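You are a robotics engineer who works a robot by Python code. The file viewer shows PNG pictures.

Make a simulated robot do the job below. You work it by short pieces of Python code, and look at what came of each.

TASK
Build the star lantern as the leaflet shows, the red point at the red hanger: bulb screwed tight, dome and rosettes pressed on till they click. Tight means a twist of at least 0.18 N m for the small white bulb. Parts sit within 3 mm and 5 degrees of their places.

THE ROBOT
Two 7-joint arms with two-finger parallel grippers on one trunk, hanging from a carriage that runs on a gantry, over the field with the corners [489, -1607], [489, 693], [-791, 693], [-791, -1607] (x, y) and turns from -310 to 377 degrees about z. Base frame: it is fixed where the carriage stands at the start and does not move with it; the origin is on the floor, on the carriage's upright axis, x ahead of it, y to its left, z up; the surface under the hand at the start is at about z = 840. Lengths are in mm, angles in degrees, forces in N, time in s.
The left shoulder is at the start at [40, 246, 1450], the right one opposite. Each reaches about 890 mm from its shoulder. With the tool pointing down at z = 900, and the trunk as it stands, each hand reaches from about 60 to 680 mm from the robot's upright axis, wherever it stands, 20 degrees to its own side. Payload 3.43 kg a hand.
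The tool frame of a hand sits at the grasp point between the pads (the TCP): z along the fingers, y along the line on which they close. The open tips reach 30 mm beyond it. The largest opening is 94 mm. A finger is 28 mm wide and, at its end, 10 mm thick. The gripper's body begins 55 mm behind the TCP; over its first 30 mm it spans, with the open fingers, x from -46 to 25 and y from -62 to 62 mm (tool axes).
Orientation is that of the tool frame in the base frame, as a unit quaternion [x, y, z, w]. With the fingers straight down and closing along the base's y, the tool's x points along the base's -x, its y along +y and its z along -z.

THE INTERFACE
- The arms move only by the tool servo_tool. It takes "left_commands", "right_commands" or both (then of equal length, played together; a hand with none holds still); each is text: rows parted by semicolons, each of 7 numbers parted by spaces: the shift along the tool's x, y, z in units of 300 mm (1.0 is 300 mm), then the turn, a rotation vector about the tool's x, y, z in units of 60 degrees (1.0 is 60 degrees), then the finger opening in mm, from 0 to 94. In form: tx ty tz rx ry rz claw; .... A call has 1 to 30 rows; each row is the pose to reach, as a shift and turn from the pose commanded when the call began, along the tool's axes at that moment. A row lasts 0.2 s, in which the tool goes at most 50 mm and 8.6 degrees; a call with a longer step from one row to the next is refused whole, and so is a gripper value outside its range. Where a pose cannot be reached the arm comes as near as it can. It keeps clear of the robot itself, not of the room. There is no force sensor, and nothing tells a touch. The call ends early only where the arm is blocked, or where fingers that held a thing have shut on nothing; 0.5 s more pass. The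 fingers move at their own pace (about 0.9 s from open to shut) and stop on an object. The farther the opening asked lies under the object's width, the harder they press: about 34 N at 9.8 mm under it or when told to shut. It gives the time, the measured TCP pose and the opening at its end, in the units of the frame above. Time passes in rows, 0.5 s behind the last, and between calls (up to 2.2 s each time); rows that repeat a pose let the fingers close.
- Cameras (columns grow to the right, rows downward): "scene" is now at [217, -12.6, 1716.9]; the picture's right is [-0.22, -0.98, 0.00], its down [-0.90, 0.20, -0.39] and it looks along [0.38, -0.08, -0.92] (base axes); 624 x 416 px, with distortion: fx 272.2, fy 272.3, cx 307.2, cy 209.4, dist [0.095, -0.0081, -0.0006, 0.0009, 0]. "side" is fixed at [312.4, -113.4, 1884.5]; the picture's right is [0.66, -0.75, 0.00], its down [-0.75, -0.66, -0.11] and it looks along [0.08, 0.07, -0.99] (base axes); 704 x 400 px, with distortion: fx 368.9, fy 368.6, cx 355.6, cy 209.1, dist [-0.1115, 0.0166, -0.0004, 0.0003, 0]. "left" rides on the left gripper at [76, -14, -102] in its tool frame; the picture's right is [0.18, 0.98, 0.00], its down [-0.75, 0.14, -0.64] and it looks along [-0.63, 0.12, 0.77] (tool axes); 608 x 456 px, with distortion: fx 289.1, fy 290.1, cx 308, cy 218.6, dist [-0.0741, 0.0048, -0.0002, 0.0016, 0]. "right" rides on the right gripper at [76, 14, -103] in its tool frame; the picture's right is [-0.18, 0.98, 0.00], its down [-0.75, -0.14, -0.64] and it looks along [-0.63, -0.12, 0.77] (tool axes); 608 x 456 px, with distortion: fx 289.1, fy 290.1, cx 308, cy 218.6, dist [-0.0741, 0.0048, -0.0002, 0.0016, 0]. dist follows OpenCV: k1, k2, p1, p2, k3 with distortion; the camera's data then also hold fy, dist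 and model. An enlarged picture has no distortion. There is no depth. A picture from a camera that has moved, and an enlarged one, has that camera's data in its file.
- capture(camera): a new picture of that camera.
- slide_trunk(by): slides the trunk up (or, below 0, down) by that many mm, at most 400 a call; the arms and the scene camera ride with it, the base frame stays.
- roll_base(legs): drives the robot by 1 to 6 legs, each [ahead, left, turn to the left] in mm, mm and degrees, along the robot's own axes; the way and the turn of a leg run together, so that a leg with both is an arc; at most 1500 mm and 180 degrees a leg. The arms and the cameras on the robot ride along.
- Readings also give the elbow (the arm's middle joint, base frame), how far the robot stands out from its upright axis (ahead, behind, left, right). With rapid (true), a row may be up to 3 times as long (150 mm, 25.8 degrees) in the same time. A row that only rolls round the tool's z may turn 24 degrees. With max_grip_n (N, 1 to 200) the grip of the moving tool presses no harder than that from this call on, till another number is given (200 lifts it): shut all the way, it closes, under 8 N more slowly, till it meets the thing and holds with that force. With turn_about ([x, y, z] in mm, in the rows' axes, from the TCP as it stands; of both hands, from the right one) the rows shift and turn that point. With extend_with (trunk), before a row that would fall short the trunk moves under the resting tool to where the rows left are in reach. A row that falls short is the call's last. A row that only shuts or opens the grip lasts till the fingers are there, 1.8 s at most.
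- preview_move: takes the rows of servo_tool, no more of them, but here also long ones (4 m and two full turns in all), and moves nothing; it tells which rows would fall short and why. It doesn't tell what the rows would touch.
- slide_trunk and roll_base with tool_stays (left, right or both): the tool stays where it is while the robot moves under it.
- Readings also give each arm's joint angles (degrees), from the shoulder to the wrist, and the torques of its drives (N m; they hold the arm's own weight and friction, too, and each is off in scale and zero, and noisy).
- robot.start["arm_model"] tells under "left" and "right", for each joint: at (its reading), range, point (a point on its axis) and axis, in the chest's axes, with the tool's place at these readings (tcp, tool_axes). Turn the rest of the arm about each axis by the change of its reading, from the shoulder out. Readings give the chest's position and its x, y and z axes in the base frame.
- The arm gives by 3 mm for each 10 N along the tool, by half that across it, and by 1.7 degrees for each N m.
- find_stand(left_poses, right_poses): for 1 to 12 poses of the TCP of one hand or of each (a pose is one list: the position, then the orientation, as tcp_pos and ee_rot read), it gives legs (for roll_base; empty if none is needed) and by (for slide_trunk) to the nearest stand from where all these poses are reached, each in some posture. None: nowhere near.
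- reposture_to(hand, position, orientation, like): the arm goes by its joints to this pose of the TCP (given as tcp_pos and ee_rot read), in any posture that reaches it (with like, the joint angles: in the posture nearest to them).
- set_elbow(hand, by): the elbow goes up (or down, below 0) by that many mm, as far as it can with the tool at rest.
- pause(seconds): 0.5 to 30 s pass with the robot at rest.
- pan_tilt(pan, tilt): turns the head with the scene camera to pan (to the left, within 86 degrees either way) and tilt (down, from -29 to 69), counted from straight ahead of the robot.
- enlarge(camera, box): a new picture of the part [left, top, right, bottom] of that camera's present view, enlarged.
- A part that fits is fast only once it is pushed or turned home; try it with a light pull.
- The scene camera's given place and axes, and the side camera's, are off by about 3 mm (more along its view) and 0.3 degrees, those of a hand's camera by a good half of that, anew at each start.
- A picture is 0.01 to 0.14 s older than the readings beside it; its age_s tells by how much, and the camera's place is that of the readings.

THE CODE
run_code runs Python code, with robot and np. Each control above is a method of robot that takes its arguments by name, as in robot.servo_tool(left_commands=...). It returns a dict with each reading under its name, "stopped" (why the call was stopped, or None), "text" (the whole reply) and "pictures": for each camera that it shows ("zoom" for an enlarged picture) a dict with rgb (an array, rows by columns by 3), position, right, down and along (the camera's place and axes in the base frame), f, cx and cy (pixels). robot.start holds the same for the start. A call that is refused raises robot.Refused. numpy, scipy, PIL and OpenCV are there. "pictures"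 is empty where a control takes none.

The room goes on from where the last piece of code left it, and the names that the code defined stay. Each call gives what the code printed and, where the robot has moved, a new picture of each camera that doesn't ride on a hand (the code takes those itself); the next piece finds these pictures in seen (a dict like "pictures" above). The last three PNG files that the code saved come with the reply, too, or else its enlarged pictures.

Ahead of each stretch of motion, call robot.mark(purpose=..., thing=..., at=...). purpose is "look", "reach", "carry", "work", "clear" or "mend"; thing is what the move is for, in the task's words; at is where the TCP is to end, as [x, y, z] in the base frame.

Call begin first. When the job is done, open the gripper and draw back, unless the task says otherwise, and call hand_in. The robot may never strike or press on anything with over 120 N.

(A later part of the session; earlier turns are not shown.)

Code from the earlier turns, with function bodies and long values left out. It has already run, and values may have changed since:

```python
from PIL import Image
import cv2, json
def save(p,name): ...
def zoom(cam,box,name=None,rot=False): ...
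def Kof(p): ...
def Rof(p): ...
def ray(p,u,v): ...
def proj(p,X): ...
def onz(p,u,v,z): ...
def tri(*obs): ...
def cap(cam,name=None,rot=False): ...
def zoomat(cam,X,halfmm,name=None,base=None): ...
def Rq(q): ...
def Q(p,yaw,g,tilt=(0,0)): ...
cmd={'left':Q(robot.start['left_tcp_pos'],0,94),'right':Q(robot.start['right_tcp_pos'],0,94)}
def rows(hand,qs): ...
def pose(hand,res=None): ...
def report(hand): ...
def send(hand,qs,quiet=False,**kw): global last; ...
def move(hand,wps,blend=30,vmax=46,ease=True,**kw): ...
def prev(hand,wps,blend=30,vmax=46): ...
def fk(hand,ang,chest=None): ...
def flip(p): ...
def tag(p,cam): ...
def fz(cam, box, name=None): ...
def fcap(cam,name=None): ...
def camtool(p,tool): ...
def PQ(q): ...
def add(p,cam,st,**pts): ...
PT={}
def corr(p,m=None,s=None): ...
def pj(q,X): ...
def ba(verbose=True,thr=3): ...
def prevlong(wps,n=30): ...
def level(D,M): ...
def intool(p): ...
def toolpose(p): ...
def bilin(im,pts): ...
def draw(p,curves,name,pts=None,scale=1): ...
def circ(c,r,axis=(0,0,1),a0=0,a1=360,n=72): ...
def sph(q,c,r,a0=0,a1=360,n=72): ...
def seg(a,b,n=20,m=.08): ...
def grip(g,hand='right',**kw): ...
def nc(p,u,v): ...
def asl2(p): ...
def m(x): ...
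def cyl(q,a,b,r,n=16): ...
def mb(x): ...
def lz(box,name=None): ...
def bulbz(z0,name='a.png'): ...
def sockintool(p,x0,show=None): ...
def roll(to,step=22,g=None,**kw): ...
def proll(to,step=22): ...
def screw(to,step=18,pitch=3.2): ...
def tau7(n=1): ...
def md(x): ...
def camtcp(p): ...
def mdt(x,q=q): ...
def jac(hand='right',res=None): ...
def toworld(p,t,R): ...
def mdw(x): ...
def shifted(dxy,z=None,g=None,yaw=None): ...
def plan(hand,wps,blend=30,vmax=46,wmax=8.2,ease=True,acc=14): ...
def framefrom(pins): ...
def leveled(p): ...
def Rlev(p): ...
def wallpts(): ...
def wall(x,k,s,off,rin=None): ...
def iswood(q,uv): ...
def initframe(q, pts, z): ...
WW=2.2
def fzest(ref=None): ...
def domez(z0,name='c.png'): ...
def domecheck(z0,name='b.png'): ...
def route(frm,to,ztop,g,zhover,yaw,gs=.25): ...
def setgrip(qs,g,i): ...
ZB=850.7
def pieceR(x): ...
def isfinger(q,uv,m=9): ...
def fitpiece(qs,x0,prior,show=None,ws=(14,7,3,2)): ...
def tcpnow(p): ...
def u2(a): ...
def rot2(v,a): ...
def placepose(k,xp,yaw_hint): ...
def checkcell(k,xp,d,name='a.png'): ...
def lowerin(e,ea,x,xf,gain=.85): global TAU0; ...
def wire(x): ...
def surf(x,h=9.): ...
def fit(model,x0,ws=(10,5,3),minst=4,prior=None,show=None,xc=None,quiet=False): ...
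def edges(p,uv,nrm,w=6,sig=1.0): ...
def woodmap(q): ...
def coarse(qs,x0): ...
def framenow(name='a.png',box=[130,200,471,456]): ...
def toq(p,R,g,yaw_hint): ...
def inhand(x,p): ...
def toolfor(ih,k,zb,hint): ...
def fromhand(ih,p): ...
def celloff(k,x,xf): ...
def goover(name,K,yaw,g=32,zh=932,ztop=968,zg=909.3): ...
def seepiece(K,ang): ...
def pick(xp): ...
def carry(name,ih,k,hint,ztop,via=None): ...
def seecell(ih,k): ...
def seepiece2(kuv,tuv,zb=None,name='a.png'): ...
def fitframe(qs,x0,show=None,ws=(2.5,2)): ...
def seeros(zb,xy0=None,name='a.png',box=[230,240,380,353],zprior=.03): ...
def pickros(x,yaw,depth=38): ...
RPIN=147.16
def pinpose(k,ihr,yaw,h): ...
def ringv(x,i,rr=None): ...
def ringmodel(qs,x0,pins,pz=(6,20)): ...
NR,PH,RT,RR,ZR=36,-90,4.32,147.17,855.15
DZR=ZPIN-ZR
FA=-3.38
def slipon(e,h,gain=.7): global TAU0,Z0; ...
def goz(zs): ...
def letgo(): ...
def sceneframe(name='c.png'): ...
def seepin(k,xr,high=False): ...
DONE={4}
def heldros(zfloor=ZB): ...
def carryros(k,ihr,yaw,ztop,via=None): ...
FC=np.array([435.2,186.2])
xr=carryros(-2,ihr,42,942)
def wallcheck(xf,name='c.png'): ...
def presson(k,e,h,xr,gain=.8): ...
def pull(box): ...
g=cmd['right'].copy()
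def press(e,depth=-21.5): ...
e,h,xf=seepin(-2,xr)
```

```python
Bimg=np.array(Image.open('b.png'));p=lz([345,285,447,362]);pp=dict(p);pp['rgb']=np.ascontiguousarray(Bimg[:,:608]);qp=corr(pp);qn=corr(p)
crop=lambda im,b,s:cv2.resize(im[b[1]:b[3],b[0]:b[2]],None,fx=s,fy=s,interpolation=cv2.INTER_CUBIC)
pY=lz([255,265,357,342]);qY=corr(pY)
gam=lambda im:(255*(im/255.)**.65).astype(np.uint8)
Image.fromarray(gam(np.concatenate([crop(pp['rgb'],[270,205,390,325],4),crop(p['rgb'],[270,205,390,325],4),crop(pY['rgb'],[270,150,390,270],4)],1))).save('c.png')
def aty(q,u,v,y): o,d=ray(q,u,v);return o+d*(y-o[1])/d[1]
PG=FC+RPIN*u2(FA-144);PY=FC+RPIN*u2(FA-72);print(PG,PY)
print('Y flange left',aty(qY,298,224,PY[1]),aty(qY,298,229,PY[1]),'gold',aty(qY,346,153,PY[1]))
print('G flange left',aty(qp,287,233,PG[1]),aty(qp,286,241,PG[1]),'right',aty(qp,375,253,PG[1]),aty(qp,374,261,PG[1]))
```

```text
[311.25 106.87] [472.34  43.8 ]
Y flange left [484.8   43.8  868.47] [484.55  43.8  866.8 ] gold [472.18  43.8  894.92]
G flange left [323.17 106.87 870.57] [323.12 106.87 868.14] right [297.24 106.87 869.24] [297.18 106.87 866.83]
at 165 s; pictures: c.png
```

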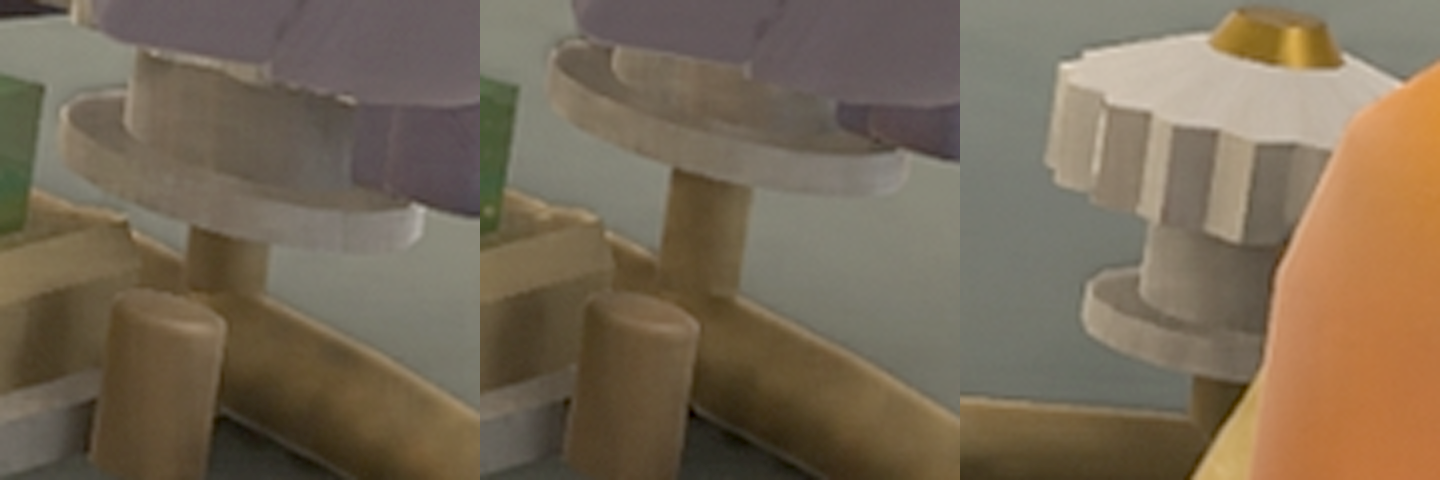

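```python
def sidefit(q,P,z0,sides=(0,1),a=(15,150),name=None,pinz=(860.5,864)):
    def mod(x):
        c=np.array([x[0],P[1],x[1]]);pn=np.array([x[2],P[1],0])
        fl=cyl(q,c,c+[0,0,3],13,8);pi=cyl(q,pn+[0,0,pinz[0]],pn+[0,0,pinz[1]],2.9,10)
        return [(q,circ(c,13,a0=a[0],a1=a[1],n=30))]+[(q,fl[s]) for s in sides]+[(q,pi[s]) for s in sides]
    x=fit(mod,[P[0]-1,z0,P[0]-1],ws=(4,3,2),minst=3)
    return x,draw(q,[pj(q,C) for _,C in mod(x)],None,scale=4)
x1,i1=sidefit(qp,PG,867.5);x2,i2=sidefit(qn,PG,871,pinz=(860.5,867));x3,i3=sidefit(qY,PG*0+PY+[.5,0],866.5,sides=(1,),a=(10,90),pinz=(860,863))
Image.fromarray(gam(np.concatenate([i1[820:1300,1080:1560],i2[820:1300,1080:1560],i3[600:1080,1080:1560]],1))).save('c.png')
for q in(qp,qn,qY):
    x0=[*FC,ZR,FA];fit(ringmodel([q],x0,[]),x0,ws=(5,3,2),prior=[2,.1,2,.01])
xr,_=seeros(-36.8,xr[:2],name='b.png');e,h,xf=seepin(-2,xr)
```

```text
fit [310.27 867.09 310.39] median px 0.22 inliers 57 of 66
   fit [310.21 871.24 310.84] median px 0.25 inliers 61 of 66
   fit [470.88 866.95 470.58] median px 0.24 inliers 48 of 48
   fit [434.08 186.2  855.67  -3.38] median px 0.25 inliers 27 of 36
   fit [434.62 186.2  855.56  -3.38] median px 0.28 inliers 30 of 37
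   fit [435.26 186.2  855.54  -3.38] median px 0.93 inliers 4 of 9
   fit [  1.5    0.83 -36.8 ] median px 0.25 inliers 141 of 142
   fit [124.93  79.85 -51.15  -3.33] median px 0.26 inliers 75 of 78
frame at [434.52 184.76 855.67] -3.331258423862357 pins used [] | pin minus rosette [-0.46 -0.42] foot over pin top -8.745000808586113
at 165 s; pictures: c.png, b.png, a.png
```

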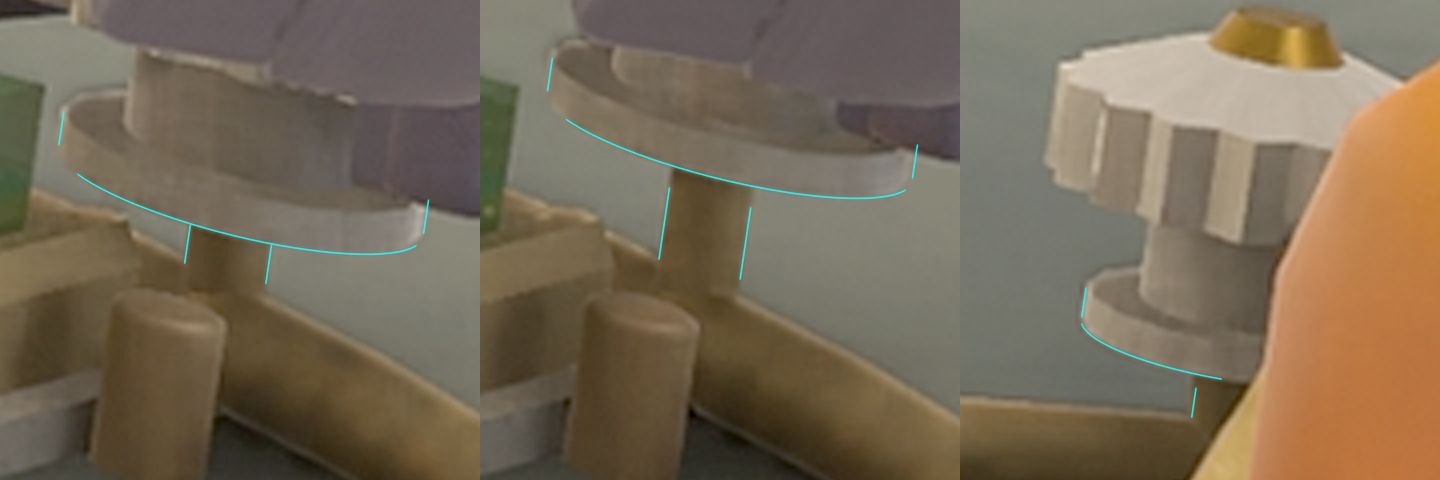

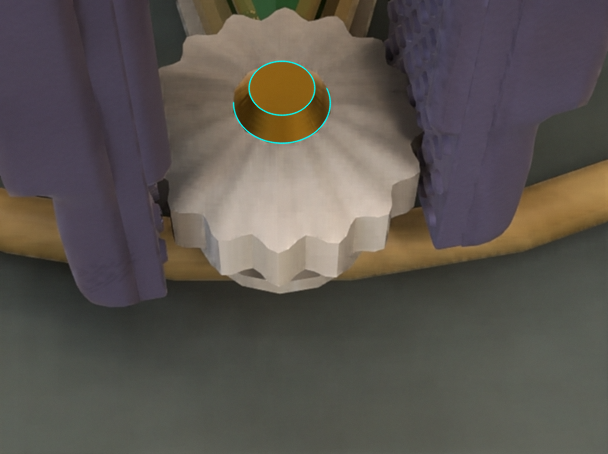

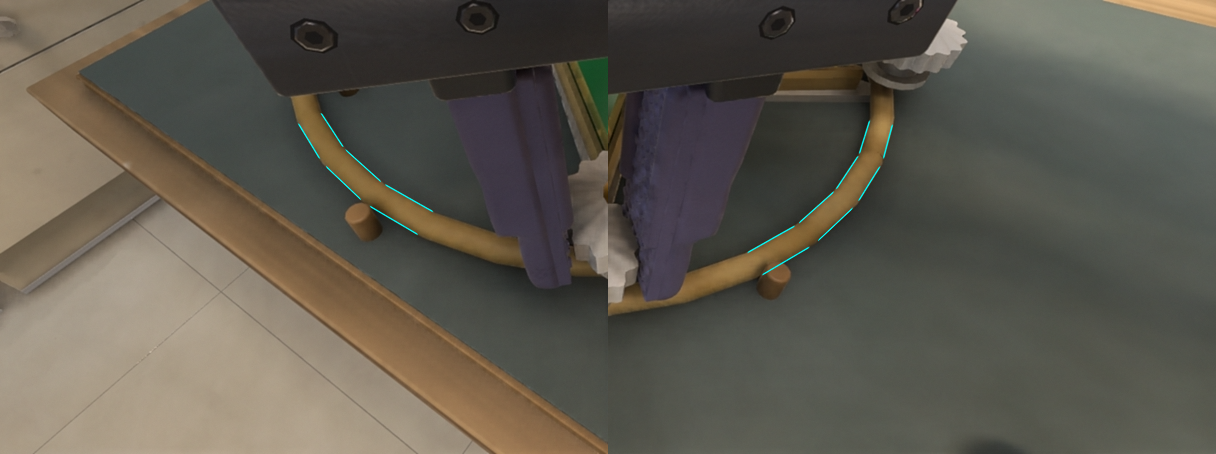

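```python
xr,P2=seeros(-36.1,xr[:2],name='b.png');ihr=Rlev(P2).inv().apply(xr)
e,h,xf=seepin(-2,xr)
g=cmd['right'].copy();Z0=g[2]-h;g[:2]+=.6*e
g1=g.copy();g1[2]=Z0+4;g2=g.copy();g2[2]=Z0+14;g2[3]=48;g3=g.copy();g3[2]=Z0+4;g3[3]=53.5
robot.mark(purpose='mend',thing='rosette',at=[*g[:2],Z0-12])
send('right',[(g+g1)/2*[1,1,0,1,1,1,1]+[0,0,Z0-2,0,0,0,0],g1,g2,np.r_[g2[:3],53.5,g2[4:]]-[0,0,2,0,0,0,0],g3])
x0=Rlev(fz('right',[230,240,380,353])).apply(ihr)
xr,_=seeros(x0[2],x0[:2],name='b.png')
e,h,xf=seepin(-2,xr)
F=slipon(e,h,.8)
e,h,xf=seepin(-2,xr)
lz([345,285,447,362],'c.png')
```

```text
fit [  1.1    0.59 -36.1 ] median px 0.26 inliers 142 of 142
   fit [124.93  79.85 -51.17  -3.34] median px 0.25 inliers 75 of 78
frame at [434.52 184.76 855.65] -3.3351890158954354 pins used [] | pin minus rosette [-0.06 -0.17] foot over pin top -8.028458197222953
right t 166.1 tcp [310.4 103.9 918.8] err [ 2.35 -0.68  0.28] rot err [ 0.15 -0.05  0.25] gap 32.6 stopped None
   q [49.2, 43.2, -96.3, 113.4, -67.1, -40.3, 99.8] tau [17.83, 2.83, 1.97, 8.24, 0.18, -0.21, -0.08] elbow [282.3, -171.4, 1270.8] chest [39.9, 282.3, 1450.0]
   fit [  0.92   0.84 -36.1 ] median px 0.25 inliers 141 of 141
   fit [124.9   80.5  -63.1   -3.35] median px 0.24 inliers 78 of 79
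frame at [434.52 185.74 855.52] -3.354905184020598 pins used [] | pin minus rosette [0.07 0.27] foot over pin top 3.8982769563007125
right t 167.0 tcp [310.2 105.5 909.8] err [2.1  0.7  0.17] rot err [ 0.05 -0.1   0.14] gap 32.6 stopped None
   q [48.3, 42.9, -96.6, 111.9, -65.3, -40.7, 98.0] tau [16.74, 2.98, 1.29, 9.04, -0.05, -0.05, -0.07] elbow [280.1, -172.6, 1268.4] chest [40.1, 282.3, 1450.0]
   push of the hand (N) [-1.6  -0.4   0.79]
   fit [125.02  79.96 -53.76  -3.35] median px 0.23 inliers 68 of 68
frame at [435.24 185.26 855.57] -3.347708881676394 pins used [] | pin minus rosette [ 0.2  -0.28] foot over pin top -5.445974663719618
at 167 s; pictures: scene, side, b.png, a.png, c.png
```

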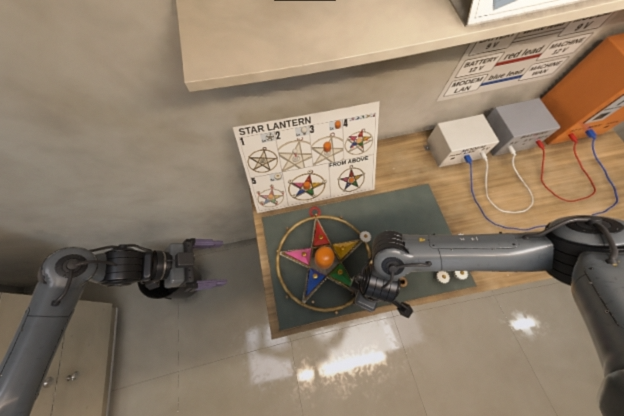

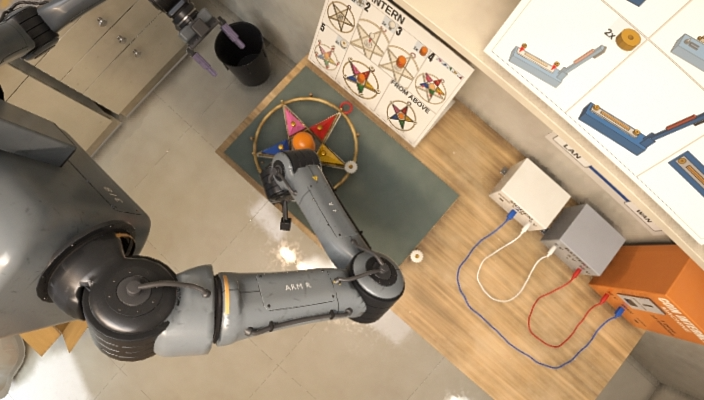

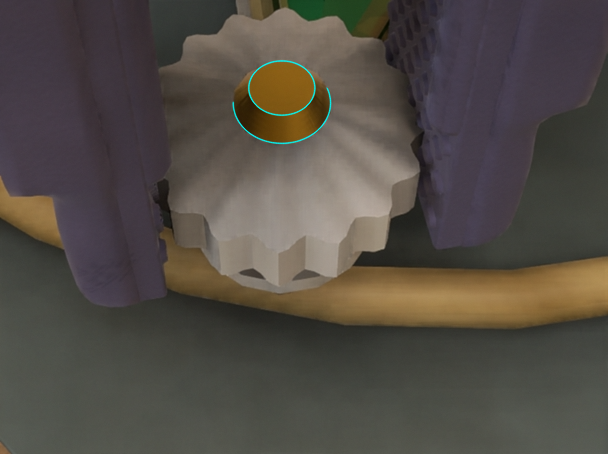

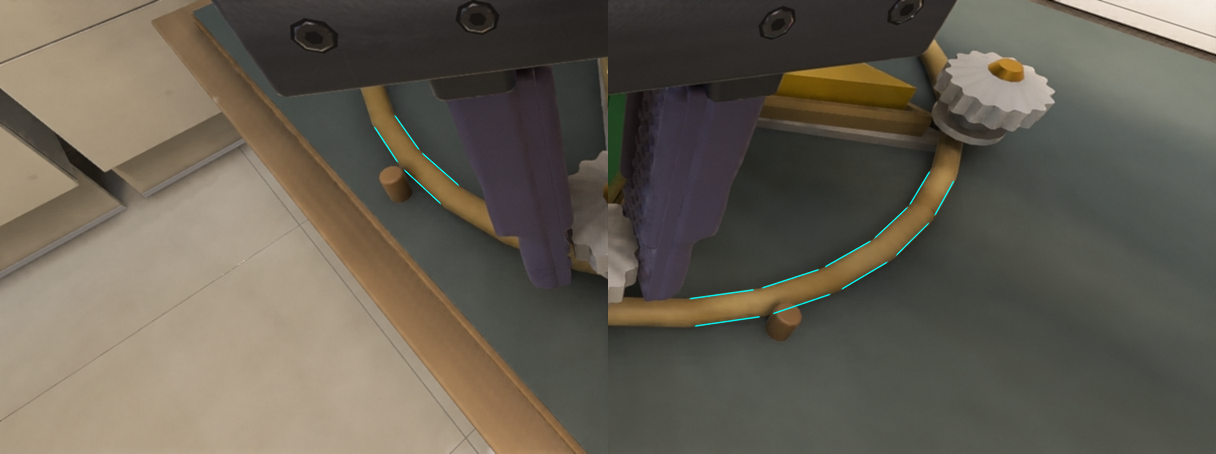

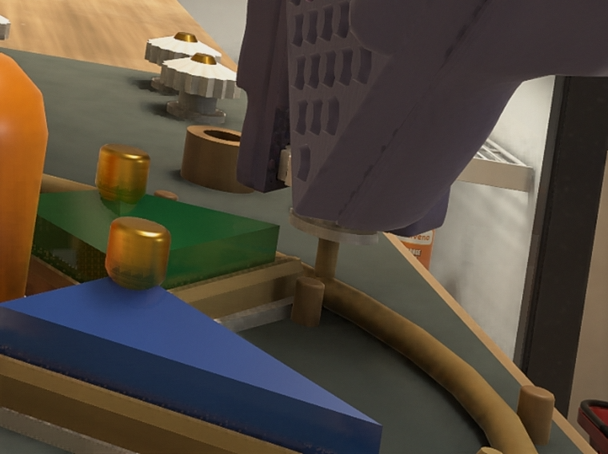

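```python
def press(e,depth=-18.5):
    c=cmd['right'].copy();c[:2]+=e;qs=[]
    for z in(-8,-11,-13.5,-16,depth): q=c.copy();q[2]=Z0+z;qs.append(q)
    robot.mark(purpose='work',thing='rosette',at=[*c[:2],Z0-12])
    send('right',qs);return fzest()
def shift(a,b,box):
    x0,y0,x1,y1=box;g=lambda im:cv2.resize(cv2.GaussianBlur(im,(0,0),.8).astype(np.float32),None,fx=4,fy=4,interpolation=cv2.INTER_CUBIC)
    m=16;r=cv2.matchTemplate(g(b[y0-m:y1+m,x0-m:x1+m]),g(a[y0:y1,x0:x1]),cv2.TM_CCOEFF_NORMED);_,mx,_,lc=cv2.minMaxLoc(r);return (lc[0]/4-m,lc[1]/4-m,round(mx,2))
def pull(box,zs=(-15,-12.5,-10.3),rois={}):
    A=[fz('right',[150,230,470,400])['rgb'],lz(box)['rgb']]
    F=goz(zs)
    B=[fz('right',[150,230,470,400])['rgb'],lz(box)['rgb']]
    Image.fromarray(np.concatenate([A[0],B[0]],1)).save('a.png');Image.fromarray(np.concatenate([A[1],B[1]],1)).save('b.png')
    for k,b in rois.items(): print('  ',k,shift(A[1],B[1],b))
    return A,B
press(.5*e)
e,h,xf=seepin(-2,xr)
ROI=dict(ring=(182,122,235,185),green=(200,215,282,290),flange=(340,235,380,272),hoop=(380,310,480,410),peg=(515,385,565,430))
A,B=pull([345,285,447,362],rois=ROI)
```

```text
right t 168.2 tcp [310.5 105.8 902.2] err [2.3  1.14 6.07] rot err [ 0.21 -0.15  0.25] gap 32.6 stopped None
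   q [47.6, 42.8, -96.7, 110.8, -63.6, -40.9, 96.2] tau [11.57, 3.97, -0.81, 2.47, -0.16, -0.38, -0.04] elbow [276.8, -171.8, 1267.0] chest [40.2, 282.2, 1450.4]
   push of the hand (N) [  0.68  -1.36 -21.52]
   fit [124.37  79.84 -46.84  -3.38] median px 0.22 inliers 68 of 68
frame at [434.39 185.84 855.39] -3.3760051027220372 pins used [] | pin minus rosette [-0.49 -0.34] foot over pin top -12.360183062303527
right t 169.2 tcp [311.2 102.8 905.1] err [ 3.   -1.86  0.77] rot err [ 0.15 -0.05  0.25] gap 32.6 stopped None
   q [47.7, 42.9, -96.5, 111.2, -64.3, -40.9, 96.8] tau [17.4, 3.5, 1.43, 9.04, -0.46, 0.09, -0.02] elbow [276.1, -172.9, 1264.6] chest [40.1, 282.3, 1449.9]
   push of the hand (N) [-2.7  -1.79  4.22]
   ring (-1.0, 0.75, 1.0)
   green (-1.25, 0.75, 0.99)
   flange (1.25, -5.0, 0.95)
   hoop (-2.0, 0.25, 1.0)
   peg (-1.25, 1.0, 1.0)
at 169 s; pictures: scene, side, a.png, b.png
```

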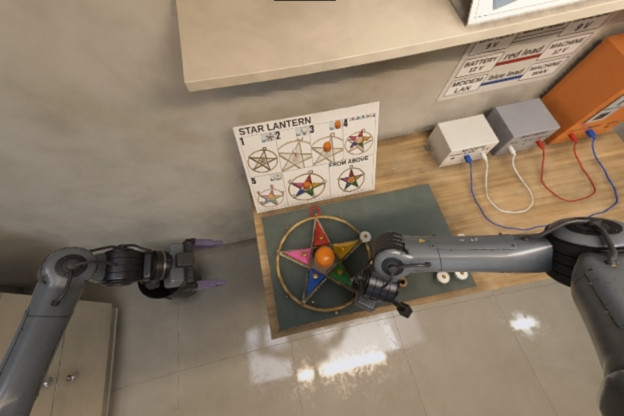

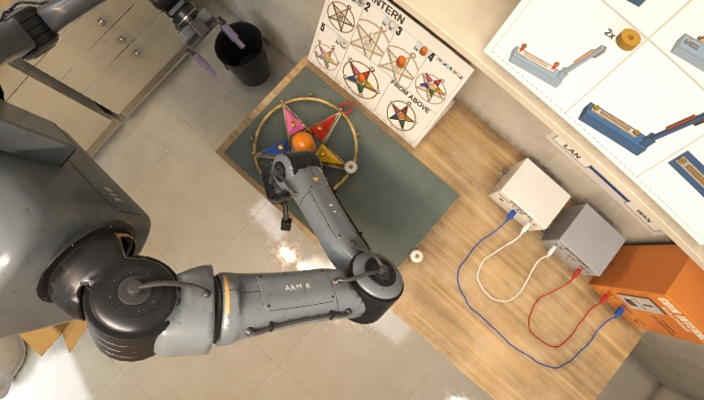

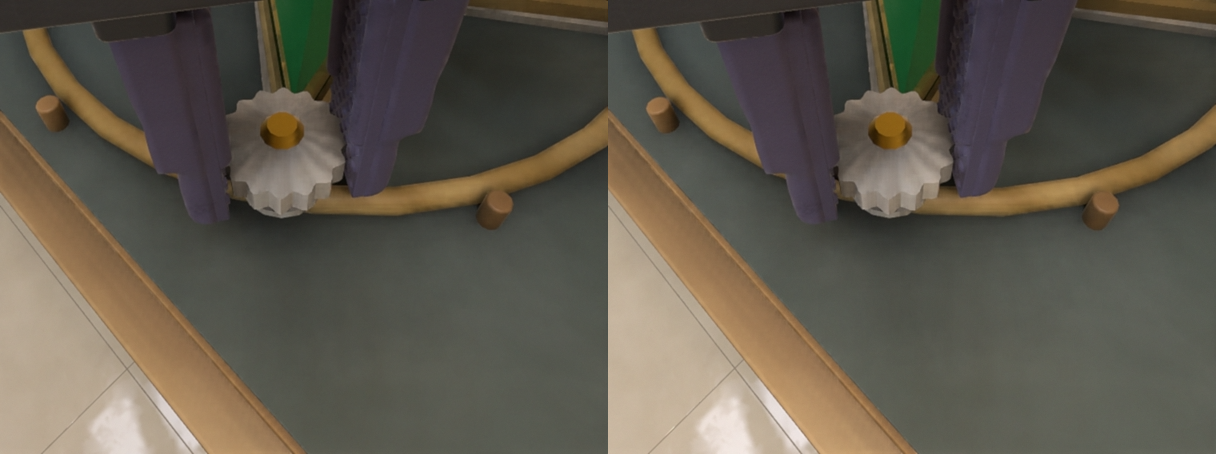

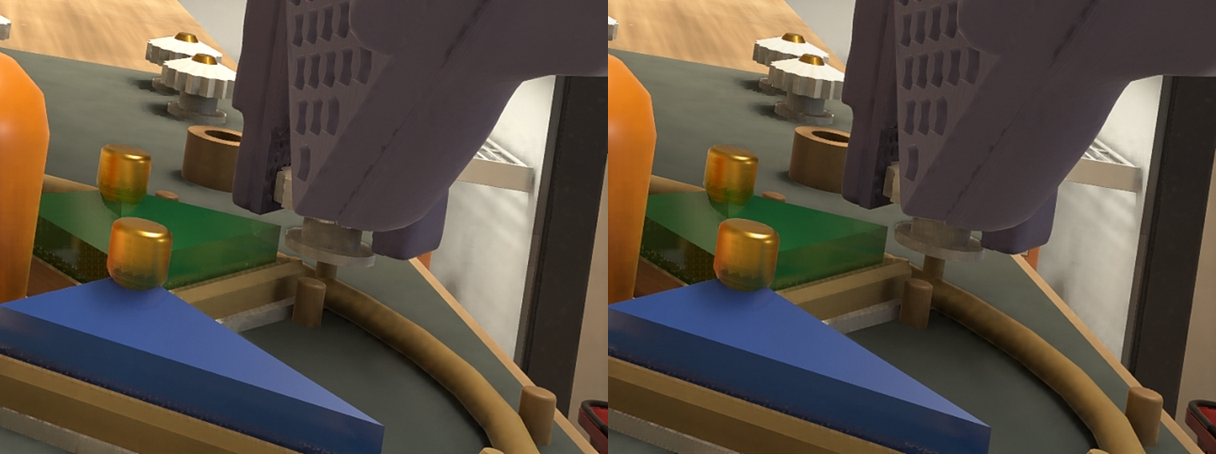

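```python
g=cmd['right'].copy();g[:2]+=[.45,0]
robot.mark(purpose='mend',thing='rosette',at=[*g[:2],Z0-12])
qs=[]
for z in(-3,7,16,12,4): q=g.copy();q[2]=Z0+z;qs.append(q)
send('right',qs)
xr,_=seeros(-36.1,xr[:2],name='b.png')
e,h,xf=seepin(-2,xr)
def debias(e): return e-.6*u2(cmd['right'][3]+180)
F=slipon(debias(e),h,.8)
e,h,xf=seepin(-2,xr)
if F[2]>-7 and h<-3.3:
    press(debias(e)*.5+np.array([1.2,-.7]))
    e,h,xf=seepin(-2,xr)
    A,B=pull([345,285,447,362],rois=ROI,zs=(-15,-12.5,-10.5))
```

```text
right t 170.6 tcp [309.3 103.1 919.4] err [ 0.65 -1.56  0.77] rot err [0.05 0.15 0.14] gap 32.6 stopped None
   q [49.4, 43.3, -96.7, 113.5, -66.9, -40.2, 99.9] tau [17.85, 3.2, 1.53, 8.56, 0.2, -0.32, -0.12] elbow [283.2, -174.3, 1272.9] chest [39.9, 282.2, 1449.6]
   fit [  0.9    0.82 -36.1 ] median px 0.25 inliers 142 of 142
   fit [124.99  80.83 -62.83  -3.38] median px 0.24 inliers 77 of 78
frame at [434.38 184.14 855.5 ] -3.383143872654596 pins used [] | pin minus rosette [0.14 0.69] foot over pin top 3.6336716126921473
right t 171.5 tcp [309.9 105.3 909.9] err [ 0.85 -0.3  -0.09] rot err [0.1  0.05 0.25] gap 32.6 stopped None
   q [48.6, 42.8, -96.9, 111.8, -65.3, -40.4, 98.2] tau [17.78, 2.53, 2.01, 8.7, 0.18, -0.25, -0.06] elbow [278.7, -170.4, 1269.0] chest [39.9, 282.3, 1449.6]
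   push of the hand (N) [-0.24  0.27  1.42]
   fit [124.81  79.83 -53.79  -3.34] median px 0.27 inliers 68 of 68
frame at [434.74 184.86 855.63] -3.3350921180620845 pins used [] | pin minus rosette [ 0.02 -0.42] foot over pin top -5.412728923028894
right t 172.7 tcp [310.2 104.3 902.6] err [-0.23 -0.64  6.11] rot err [0.26 0.   0.25] gap 32.6 stopped None
   q [48.0, 42.5, -97.0, 110.6, -63.9, -40.5, 96.5] tau [15.0, 2.62, 0.99, 1.86, 0.87, -0.81, -0.11] elbow [277.2, -168.9, 1266.3] chest [39.8, 281.9, 1450.0]
   push of the hand (N) [  4.97   1.57 -21.83]
   fit [124.28  79.95 -46.93  -3.35] median px 0.24 inliers 58 of 58
frame at [435.03 184.93 855.4 ] -3.35135330517213 pins used [] | pin minus rosette [-0.53 -0.26] foot over pin top -12.266561524170157
right t 173.8 tcp [310.7 104.6 904.3] err [ 0.27 -0.34 -0.19] rot err [0.2  0.1  0.25] gap 32.6 stopped None
   q [48.2, 42.6, -96.8, 110.8, -64.5, -40.3, 97.0] tau [20.78, 2.81, 3.17, 8.36, 0.01, -0.36, -0.05] elbow [277.2, -168.9, 1266.3] chest [40.8, 281.2, 1450.0]
   push of the hand (N) [ 0.65 -0.95  6.63]
   ring (-0.5, 0.0, 1.0)
   green (-1.25, -4.25, 0.99)
   flange (-1.25, -4.75, 0.98)
   hoop (-9.25, -10.25, 0.98)
   peg (-0.75, 0.0, 0.94)
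at 174 s; pictures: scene, side, a.png, b.png
```

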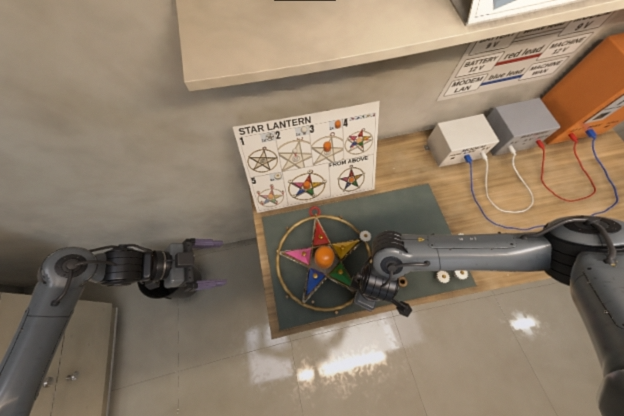

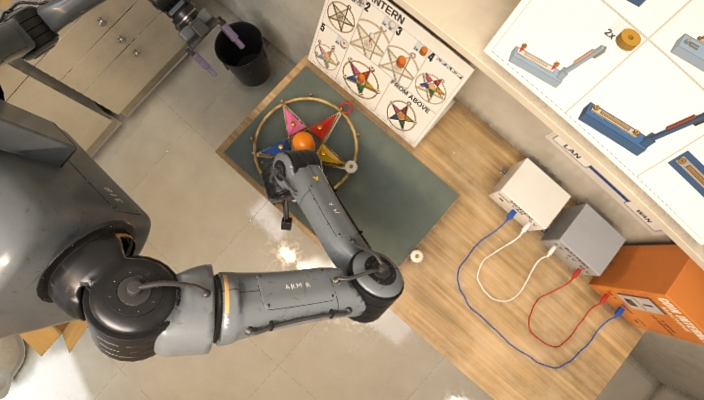

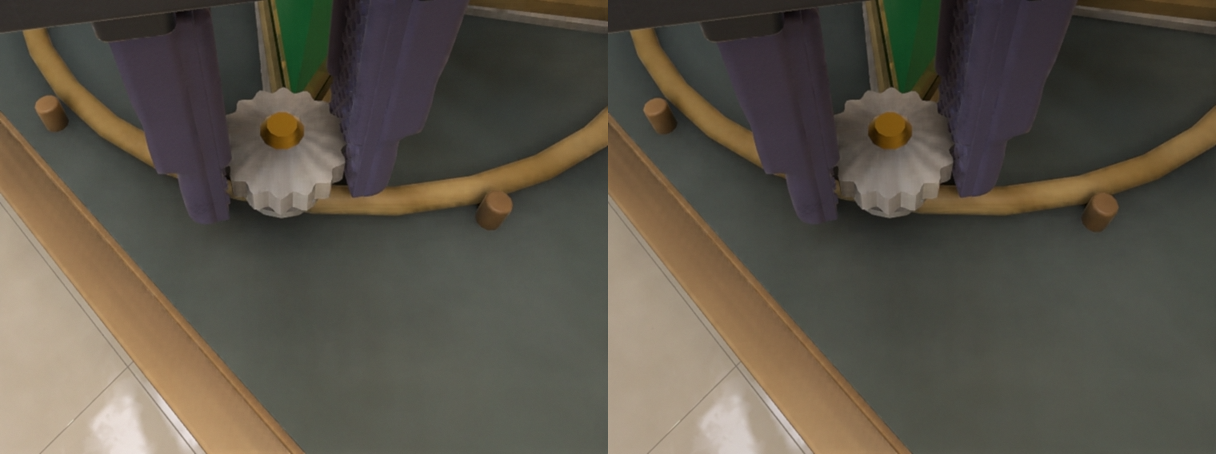

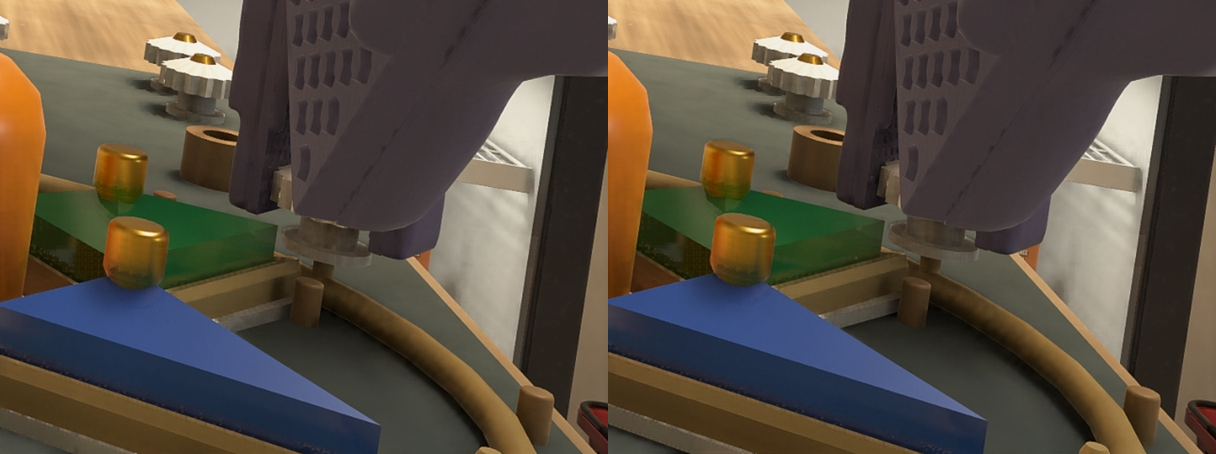

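```python
def letgo(z=-11.9):
    q=cmd['right'].copy();q[2]=Z0+z;send('right',[q],quiet=True);fzest()
    robot.mark(purpose='clear',thing='rosette',at=[*cmd['right'][:2],945])
    grip(50,quiet=True)
letgo();DONE.add(3)
K=PT['ros2'];BIAS=np.array([2.2,-.7,0.3])
goover('rosette',K,82,g=50,zh=918,ztop=948,zg=889)
p=fz('right',[230,240,380,353]);x,_=seeros(ZB-tcpnow(p)[2]+.5)
sceneframe()
lz([345,285,447,362],'b.png')
```

```text
push of the hand (N) [ 2.53 -0.15  1.4 ]
right t 178.0 tcp [ 308.6 -147.4  917.7] err [ 1.99 -0.78 -0.3 ] rot err [0.  0.  0.3] gap 49.5 stopped None
   q [47.2, 78.2, -96.6, 108.4, -44.6, -21.5, 29.4] tau [11.94, 8.84, 2.02, 5.63, 0.17, -0.32, -0.01] elbow [151.0, -286.2, 1378.1] chest [38.9, 281.4, 1451.0]
   fit [  0.63   0.7  -66.91] median px 0.27 inliers 144 of 144
   fit [433.82 185.47  -3.31   3.52] median px 0.49 inliers 208 of 287
at 178 s; pictures: scene, side, a.png, c.png, b.png
```

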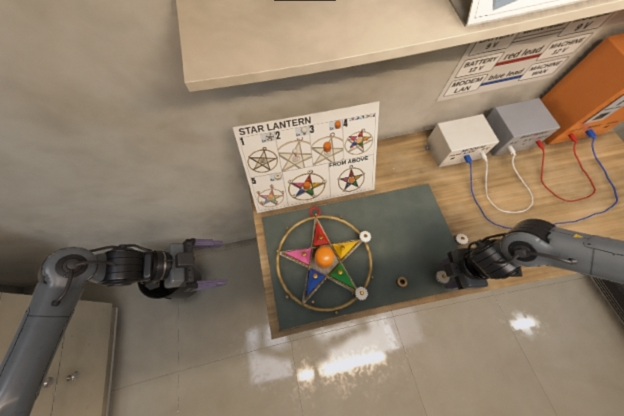

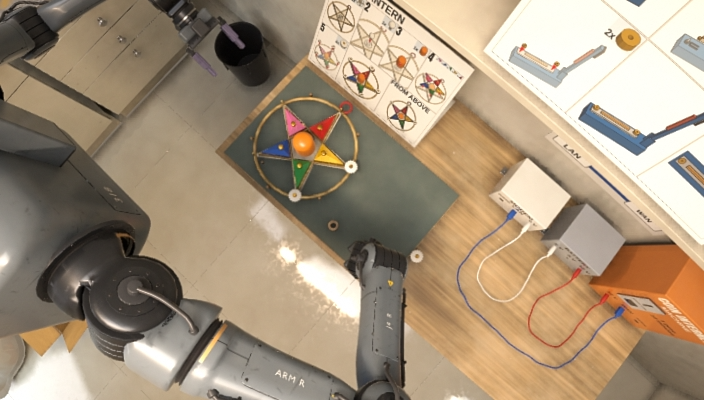

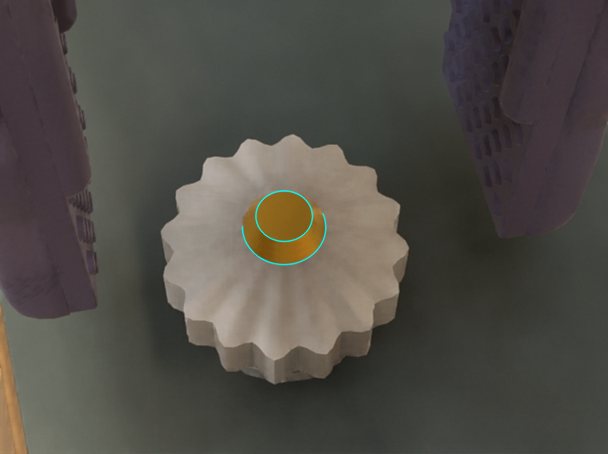

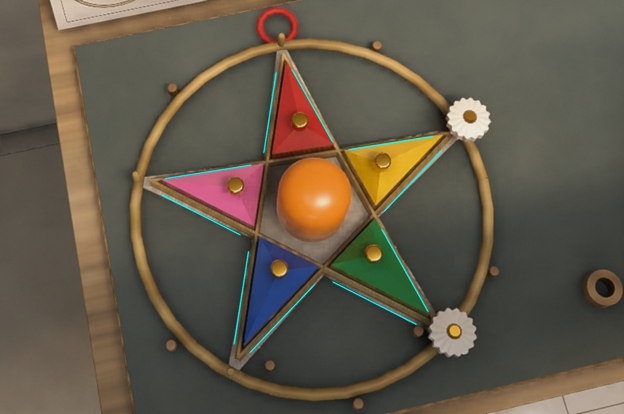

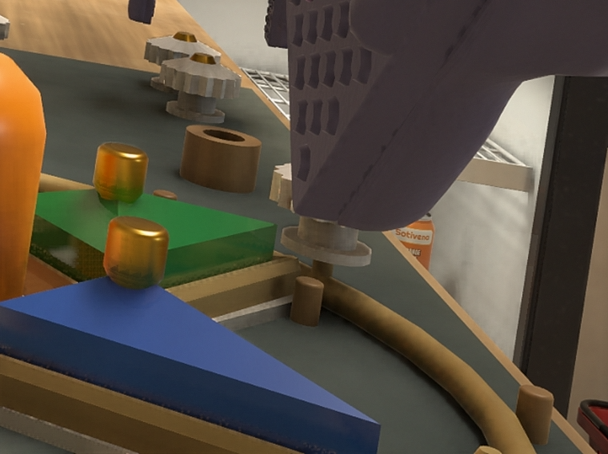

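```python
def heldros(zfloor=ZB):
    p=fz('right',[230,240,380,353]);raw=zfloor-tcpnow(p)[2];zb=raw+.9
    xr,P2=seeros(zb,name='b.png');ihr=Rlev(P2).inv().apply(xr);print('raw',raw,'in hand',ihr);return ihr
FC=np.array([435.2,185.0]);FA=-3.2;BIAS=np.array([1.2,0,0.3])
pickros(x,78.8,depth=37.5)
ihr=heldros()
xr=carryros(1,ihr,75.6,984)
e,h,xf=seepin(1,xr)
lz([235,310,337,387],'c.png')
```

```text
right t 180.0 tcp [ 307.6 -145.   890.2] err [0.68 0.81 1.61] rot err [ 0.16 -0.02  0.17] gap 32.4 stopped None
   q [47.5, 74.7, -100.9, 104.1, -40.1, -21.2, 31.6] tau [12.21, 7.83, 1.61, 4.64, 0.16, -0.22, -0.07] elbow [164.8, -281.0, 1364.0] chest [38.9, 281.5, 1450.5]
   fit [  0.02  -1.   -37.6 ] median px 0.29 inliers 136 of 143
raw -38.49536098272074 in hand [ 1.04 -0.19 37.59]
right t 184.7 tcp [488.8 323.4 920.5] err [1.51 0.14 0.96] rot err [-0.16  0.02  0.34] gap 32.4 stopped None
   q [65.6, -3.6, -104.7, 58.2, -66.4, -14.0, 76.3] tau [29.64, -2.22, 2.68, 4.25, 0.06, -0.28, -0.01] elbow [381.8, 87.2, 1304.0] chest [38.9, 281.5, 1450.8]
   fit [ -0.05  -1.01 -37.59] median px 0.47 inliers 137 of 144
   fit [ -53.31 -138.65  -64.48   -3.19] median px 0.23 inliers 49 of 50
frame at [435.01 184.9  855.23] -3.1854829665021342 pins used [] | pin minus rosette [-0.08 -0.43] foot over pin top 3.788305896987282
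at 185 s; pictures: scene, side, b.png, a.png, c.png
```

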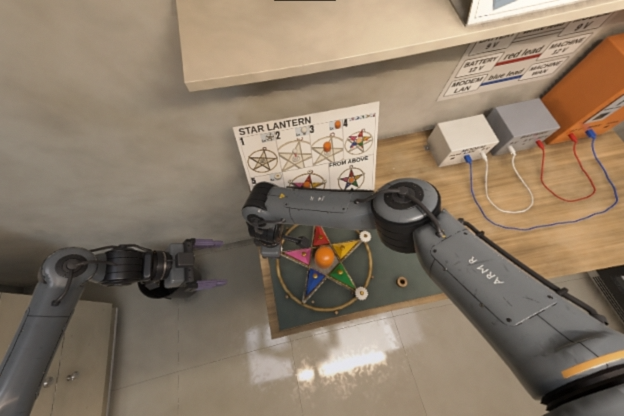

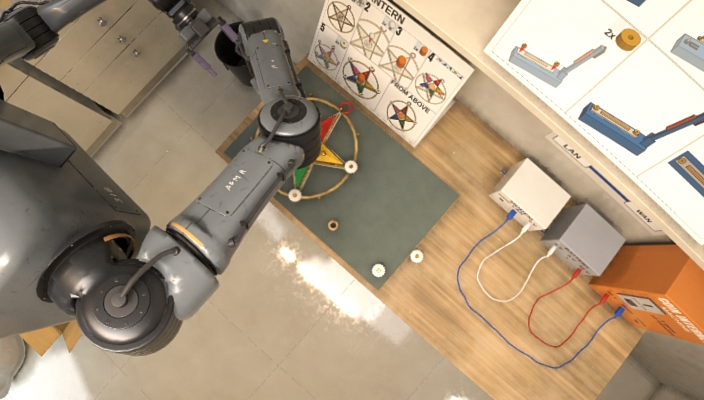

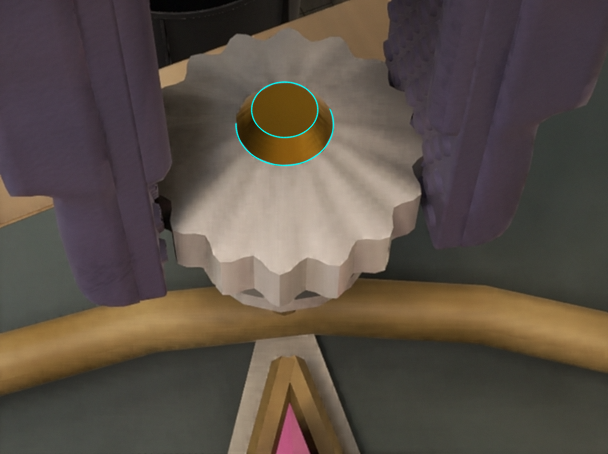

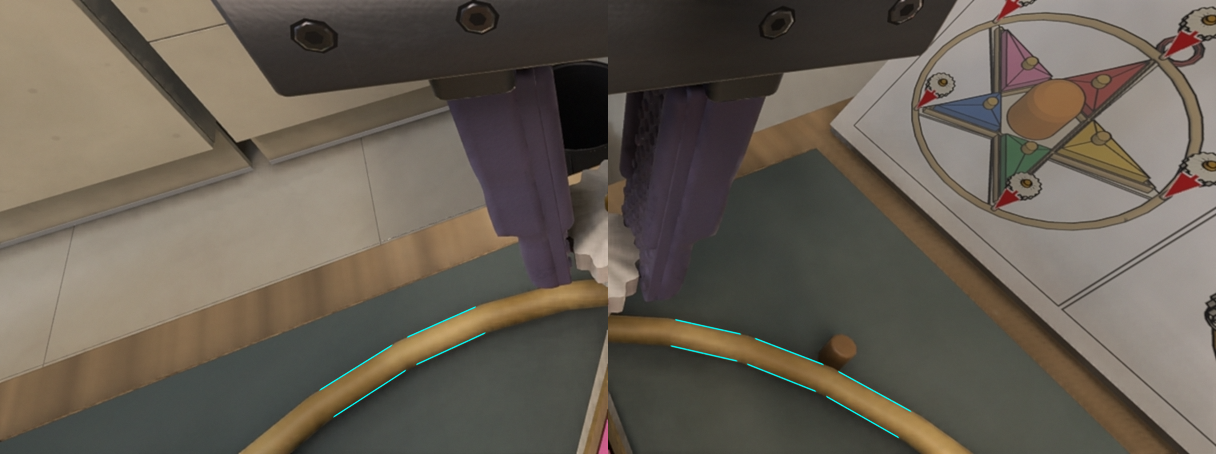

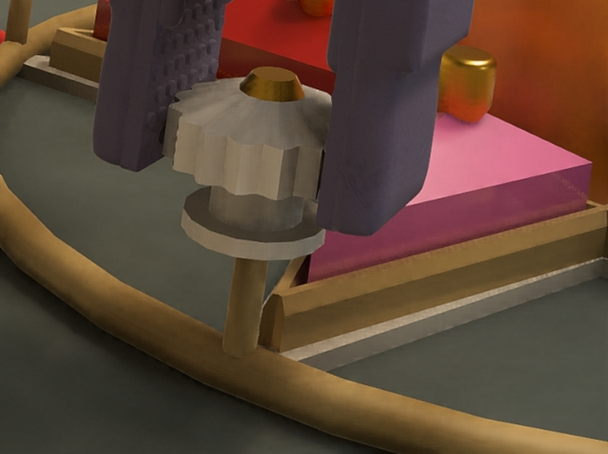

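```python
import inspect
def seepin(k,xr,high=False):
    inner=np.cos(np.radians(cmd['right'][3]-FA-72*k))>0
    ps=[fz('right',[0,238,290,456]),fz('right',[318,238,608,456])] if inner else [fz('right',[0,170,290,388]),fz('right',[318,150,608,368])]
    t=tcpnow(ps[0]);qs=[leveled(p) for p in ps];x0=np.array([*(FC-t[:2]),ZR-t[2],FA])
    x=fit(ringmodel(qs,x0,[]),x0,ws=(12,6,3,2),prior=[3,3,.6,.5],minst=6)
    if inner:
        q=leveled(fz('right',[200,300,408,456]));qs.append(q);rm=ringmodel(qs[:2],x,[]);vis=[]
        for kk,s in wallpts():
            C=wall([x[0],x[1],x[2]+9.35,x[3]],kk,s,0);ok=iswood(q,pj(q,C))&((C-q['position'])@q['along']>20)
            if ok.sum()>3: vis.append((kk,s[ok]))
        mod=lambda y:rm(y)+[(q,wall([y[0],y[1],y[2]+9.35,y[3]],kk,s,o*WW/2)) for kk,s in vis for o in(-1,1)]
        x=fit(mod,x,ws=(4,2),prior=[3,3,.6,.5],xc=x0,minst=4);M=mod(x)
    else: M=ringmodel(qs,x,[])(x)
    ims=[draw(q,[pj(q,C) for qq,C in M if qq is q],None) for q in qs]
    Image.fromarray(np.concatenate(ims,1)).save('a.png')
    pin=np.array([*(x[:2]+RPIN*u2(x[3]+72*k)),x[2]+DZR])
    print('frame at',t+x[:3],x[3],'| pin minus rosette',pin[:2]-xr[:2],'foot over pin top',xr[2]-pin[2])
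    return pin[:2]-xr[:2],xr[2]-pin[2],x
e,h,xf=seepin(1,xr)
PP=FC+RPIN*u2(FA+72);BOXP=[235,310,337,387]
def sideoff(P,box,z0,pinz=(861,866)):
    x,im=sidefit(corr(lz(box)),P+[1,0],z0,pinz=pinz);Image.fromarray(cv2.resize(im,None,fx=.25,fy=.25,interpolation=cv2.INTER_AREA)).save('c.png');print('   side view: pin minus foot in x',round(x[2]-x[0],2),'foot z',round(x[1],2));return x
sideoff(PP,BOXP,882.5,(861,874))
F=slipon(e,h,.8)
e,h,xf=seepin(1,xr)
sideoff(PP,BOXP,873.5)
```

```text
fit [ -53.32 -138.78  -64.17   -3.16] median px 0.26 inliers 83 of 90
   fit [ -53.39 -138.8   -64.2    -3.1 ] median px 0.29 inliers 146 of 178
frame at [434.93 184.74 855.51] -3.0970935094171885 | pin minus rosette [-0.38 -0.5 ] foot over pin top 3.5099708044695035
   fit [487.36 881.08 488.71] median px 0.41 inliers 42 of 51
   side view: pin minus foot in x 1.35 foot z 881.08
right t 185.8 tcp [488.  321.9 911.4] err [ 1.01 -0.96  0.37] rot err [-0.16  0.02  0.43] gap 32.4 stopped None
   q [64.8, -4.0, -105.2, 56.8, -65.4, -13.9, 75.3] tau [28.55, -3.12, 2.32, 3.55, 0.13, -0.32, -0.07] elbow [378.2, 92.9, 1299.7] chest [38.9, 281.5, 1450.8]
   push of the hand (N) [ 0.14  0.41 -2.2 ]
   fit [ -52.85 -137.75  -55.78   -3.18] median px 0.25 inliers 78 of 87
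   fit [ -52.88 -137.8   -55.82   -3.07] median px 0.33 inliers 136 of 180
frame at [434.76 184.49 855.58] -3.0678785397658146 | pin minus rosette [0.06 0.53] foot over pin top -4.869961983593882
   fit [487.64 873.15 488.73] median px 0.49 inliers 28 of 35
   side view: pin minus foot in x 1.09 foot z 873.15
at 186 s; pictures: scene, side, a.png, c.png
```

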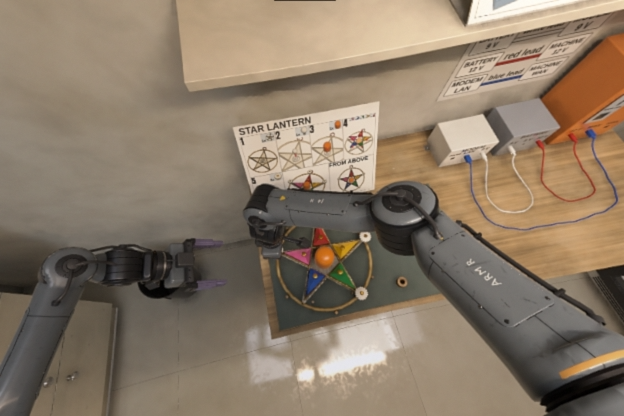

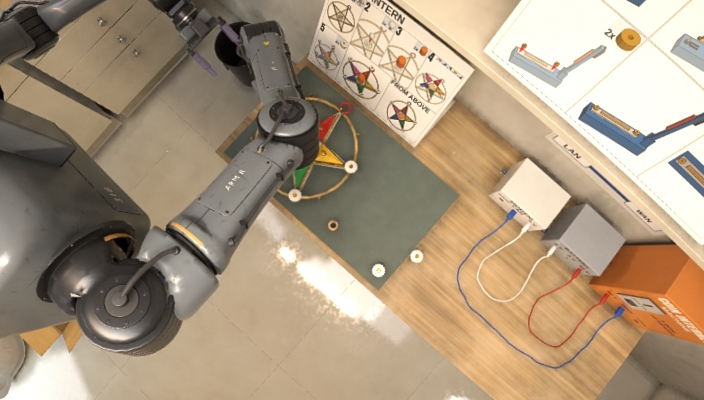

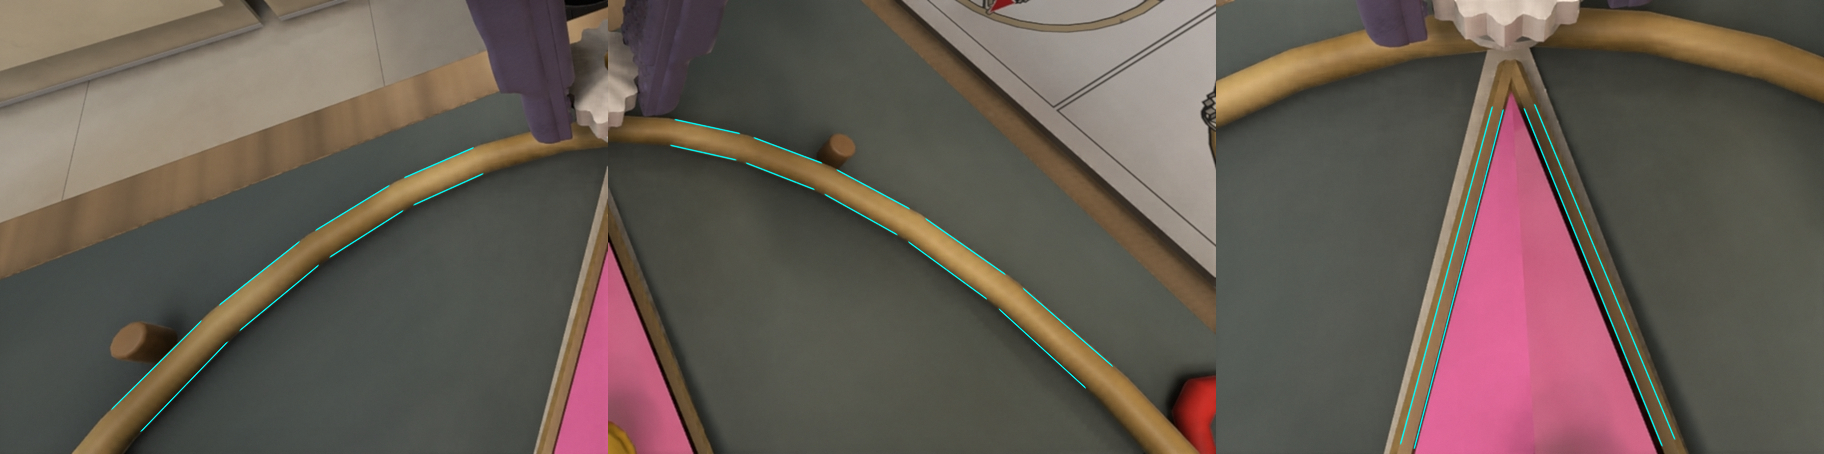

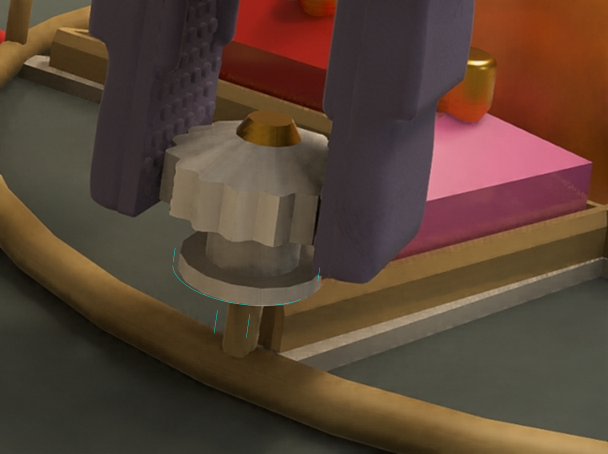

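```python
press(.8*e+np.array([-.2,.4]),-18)
e,h,xf=seepin(1,xr)
ROI=dict(flange=(175,300,250,345),wall=(265,285,380,370),knob=(440,40,500,125),board=(20,380,120,435))
A,B=pull(BOXP,rois=ROI,zs=(-14.5,-12,-10.1))
```

```text
right t 187.0 tcp [487.3 323.3 905.7] err [ 0.46 -0.38  7.67] rot err [-0.21  0.27  0.5 ] gap 32.4 stopped None
   q [64.1, -4.8, -105.5, 55.1, -64.9, -13.7, 74.4] tau [19.92, -1.53, 0.01, 1.1, 1.69, -0.64, -0.11] elbow [377.7, 92.0, 1298.2] chest [39.1, 281.2, 1451.1]
   push of the hand (N) [  4.37   4.82 -25.47]
   fit [ -52.88 -138.33  -49.42   -3.15] median px 0.23 inliers 73 of 87
   fit [ -52.96 -138.41  -49.41   -3.06] median px 0.34 inliers 126 of 175
frame at [434.32 185.53 855.57] -3.056699636011719 | pin minus rosette [-0.04 -0.08] foot over pin top -11.286176443187408
right t 188.0 tcp [486.8 323.2 905.9] err [-0.04 -0.48 -0.03] rot err [-0.16  0.02  0.43] gap 32.4 stopped None
   q [64.1, -4.3, -105.3, 56.0, -64.7, -14.2, 74.7] tau [30.83, -2.49, 2.89, 4.3, 0.05, -0.26, 0.01] elbow [379.4, 96.3, 1298.1] chest [38.9, 281.5, 1450.6]
   push of the hand (N) [ 0.01 -0.08  2.05]
   flange (0.25, -1.25, 1.0)
   wall (0.0, -0.75, 0.99)
   knob (0.0, 0.0, 0.99)
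   board (0.0, 0.25, 0.97)
at 188 s; pictures: scene, side, a.png, b.png
```

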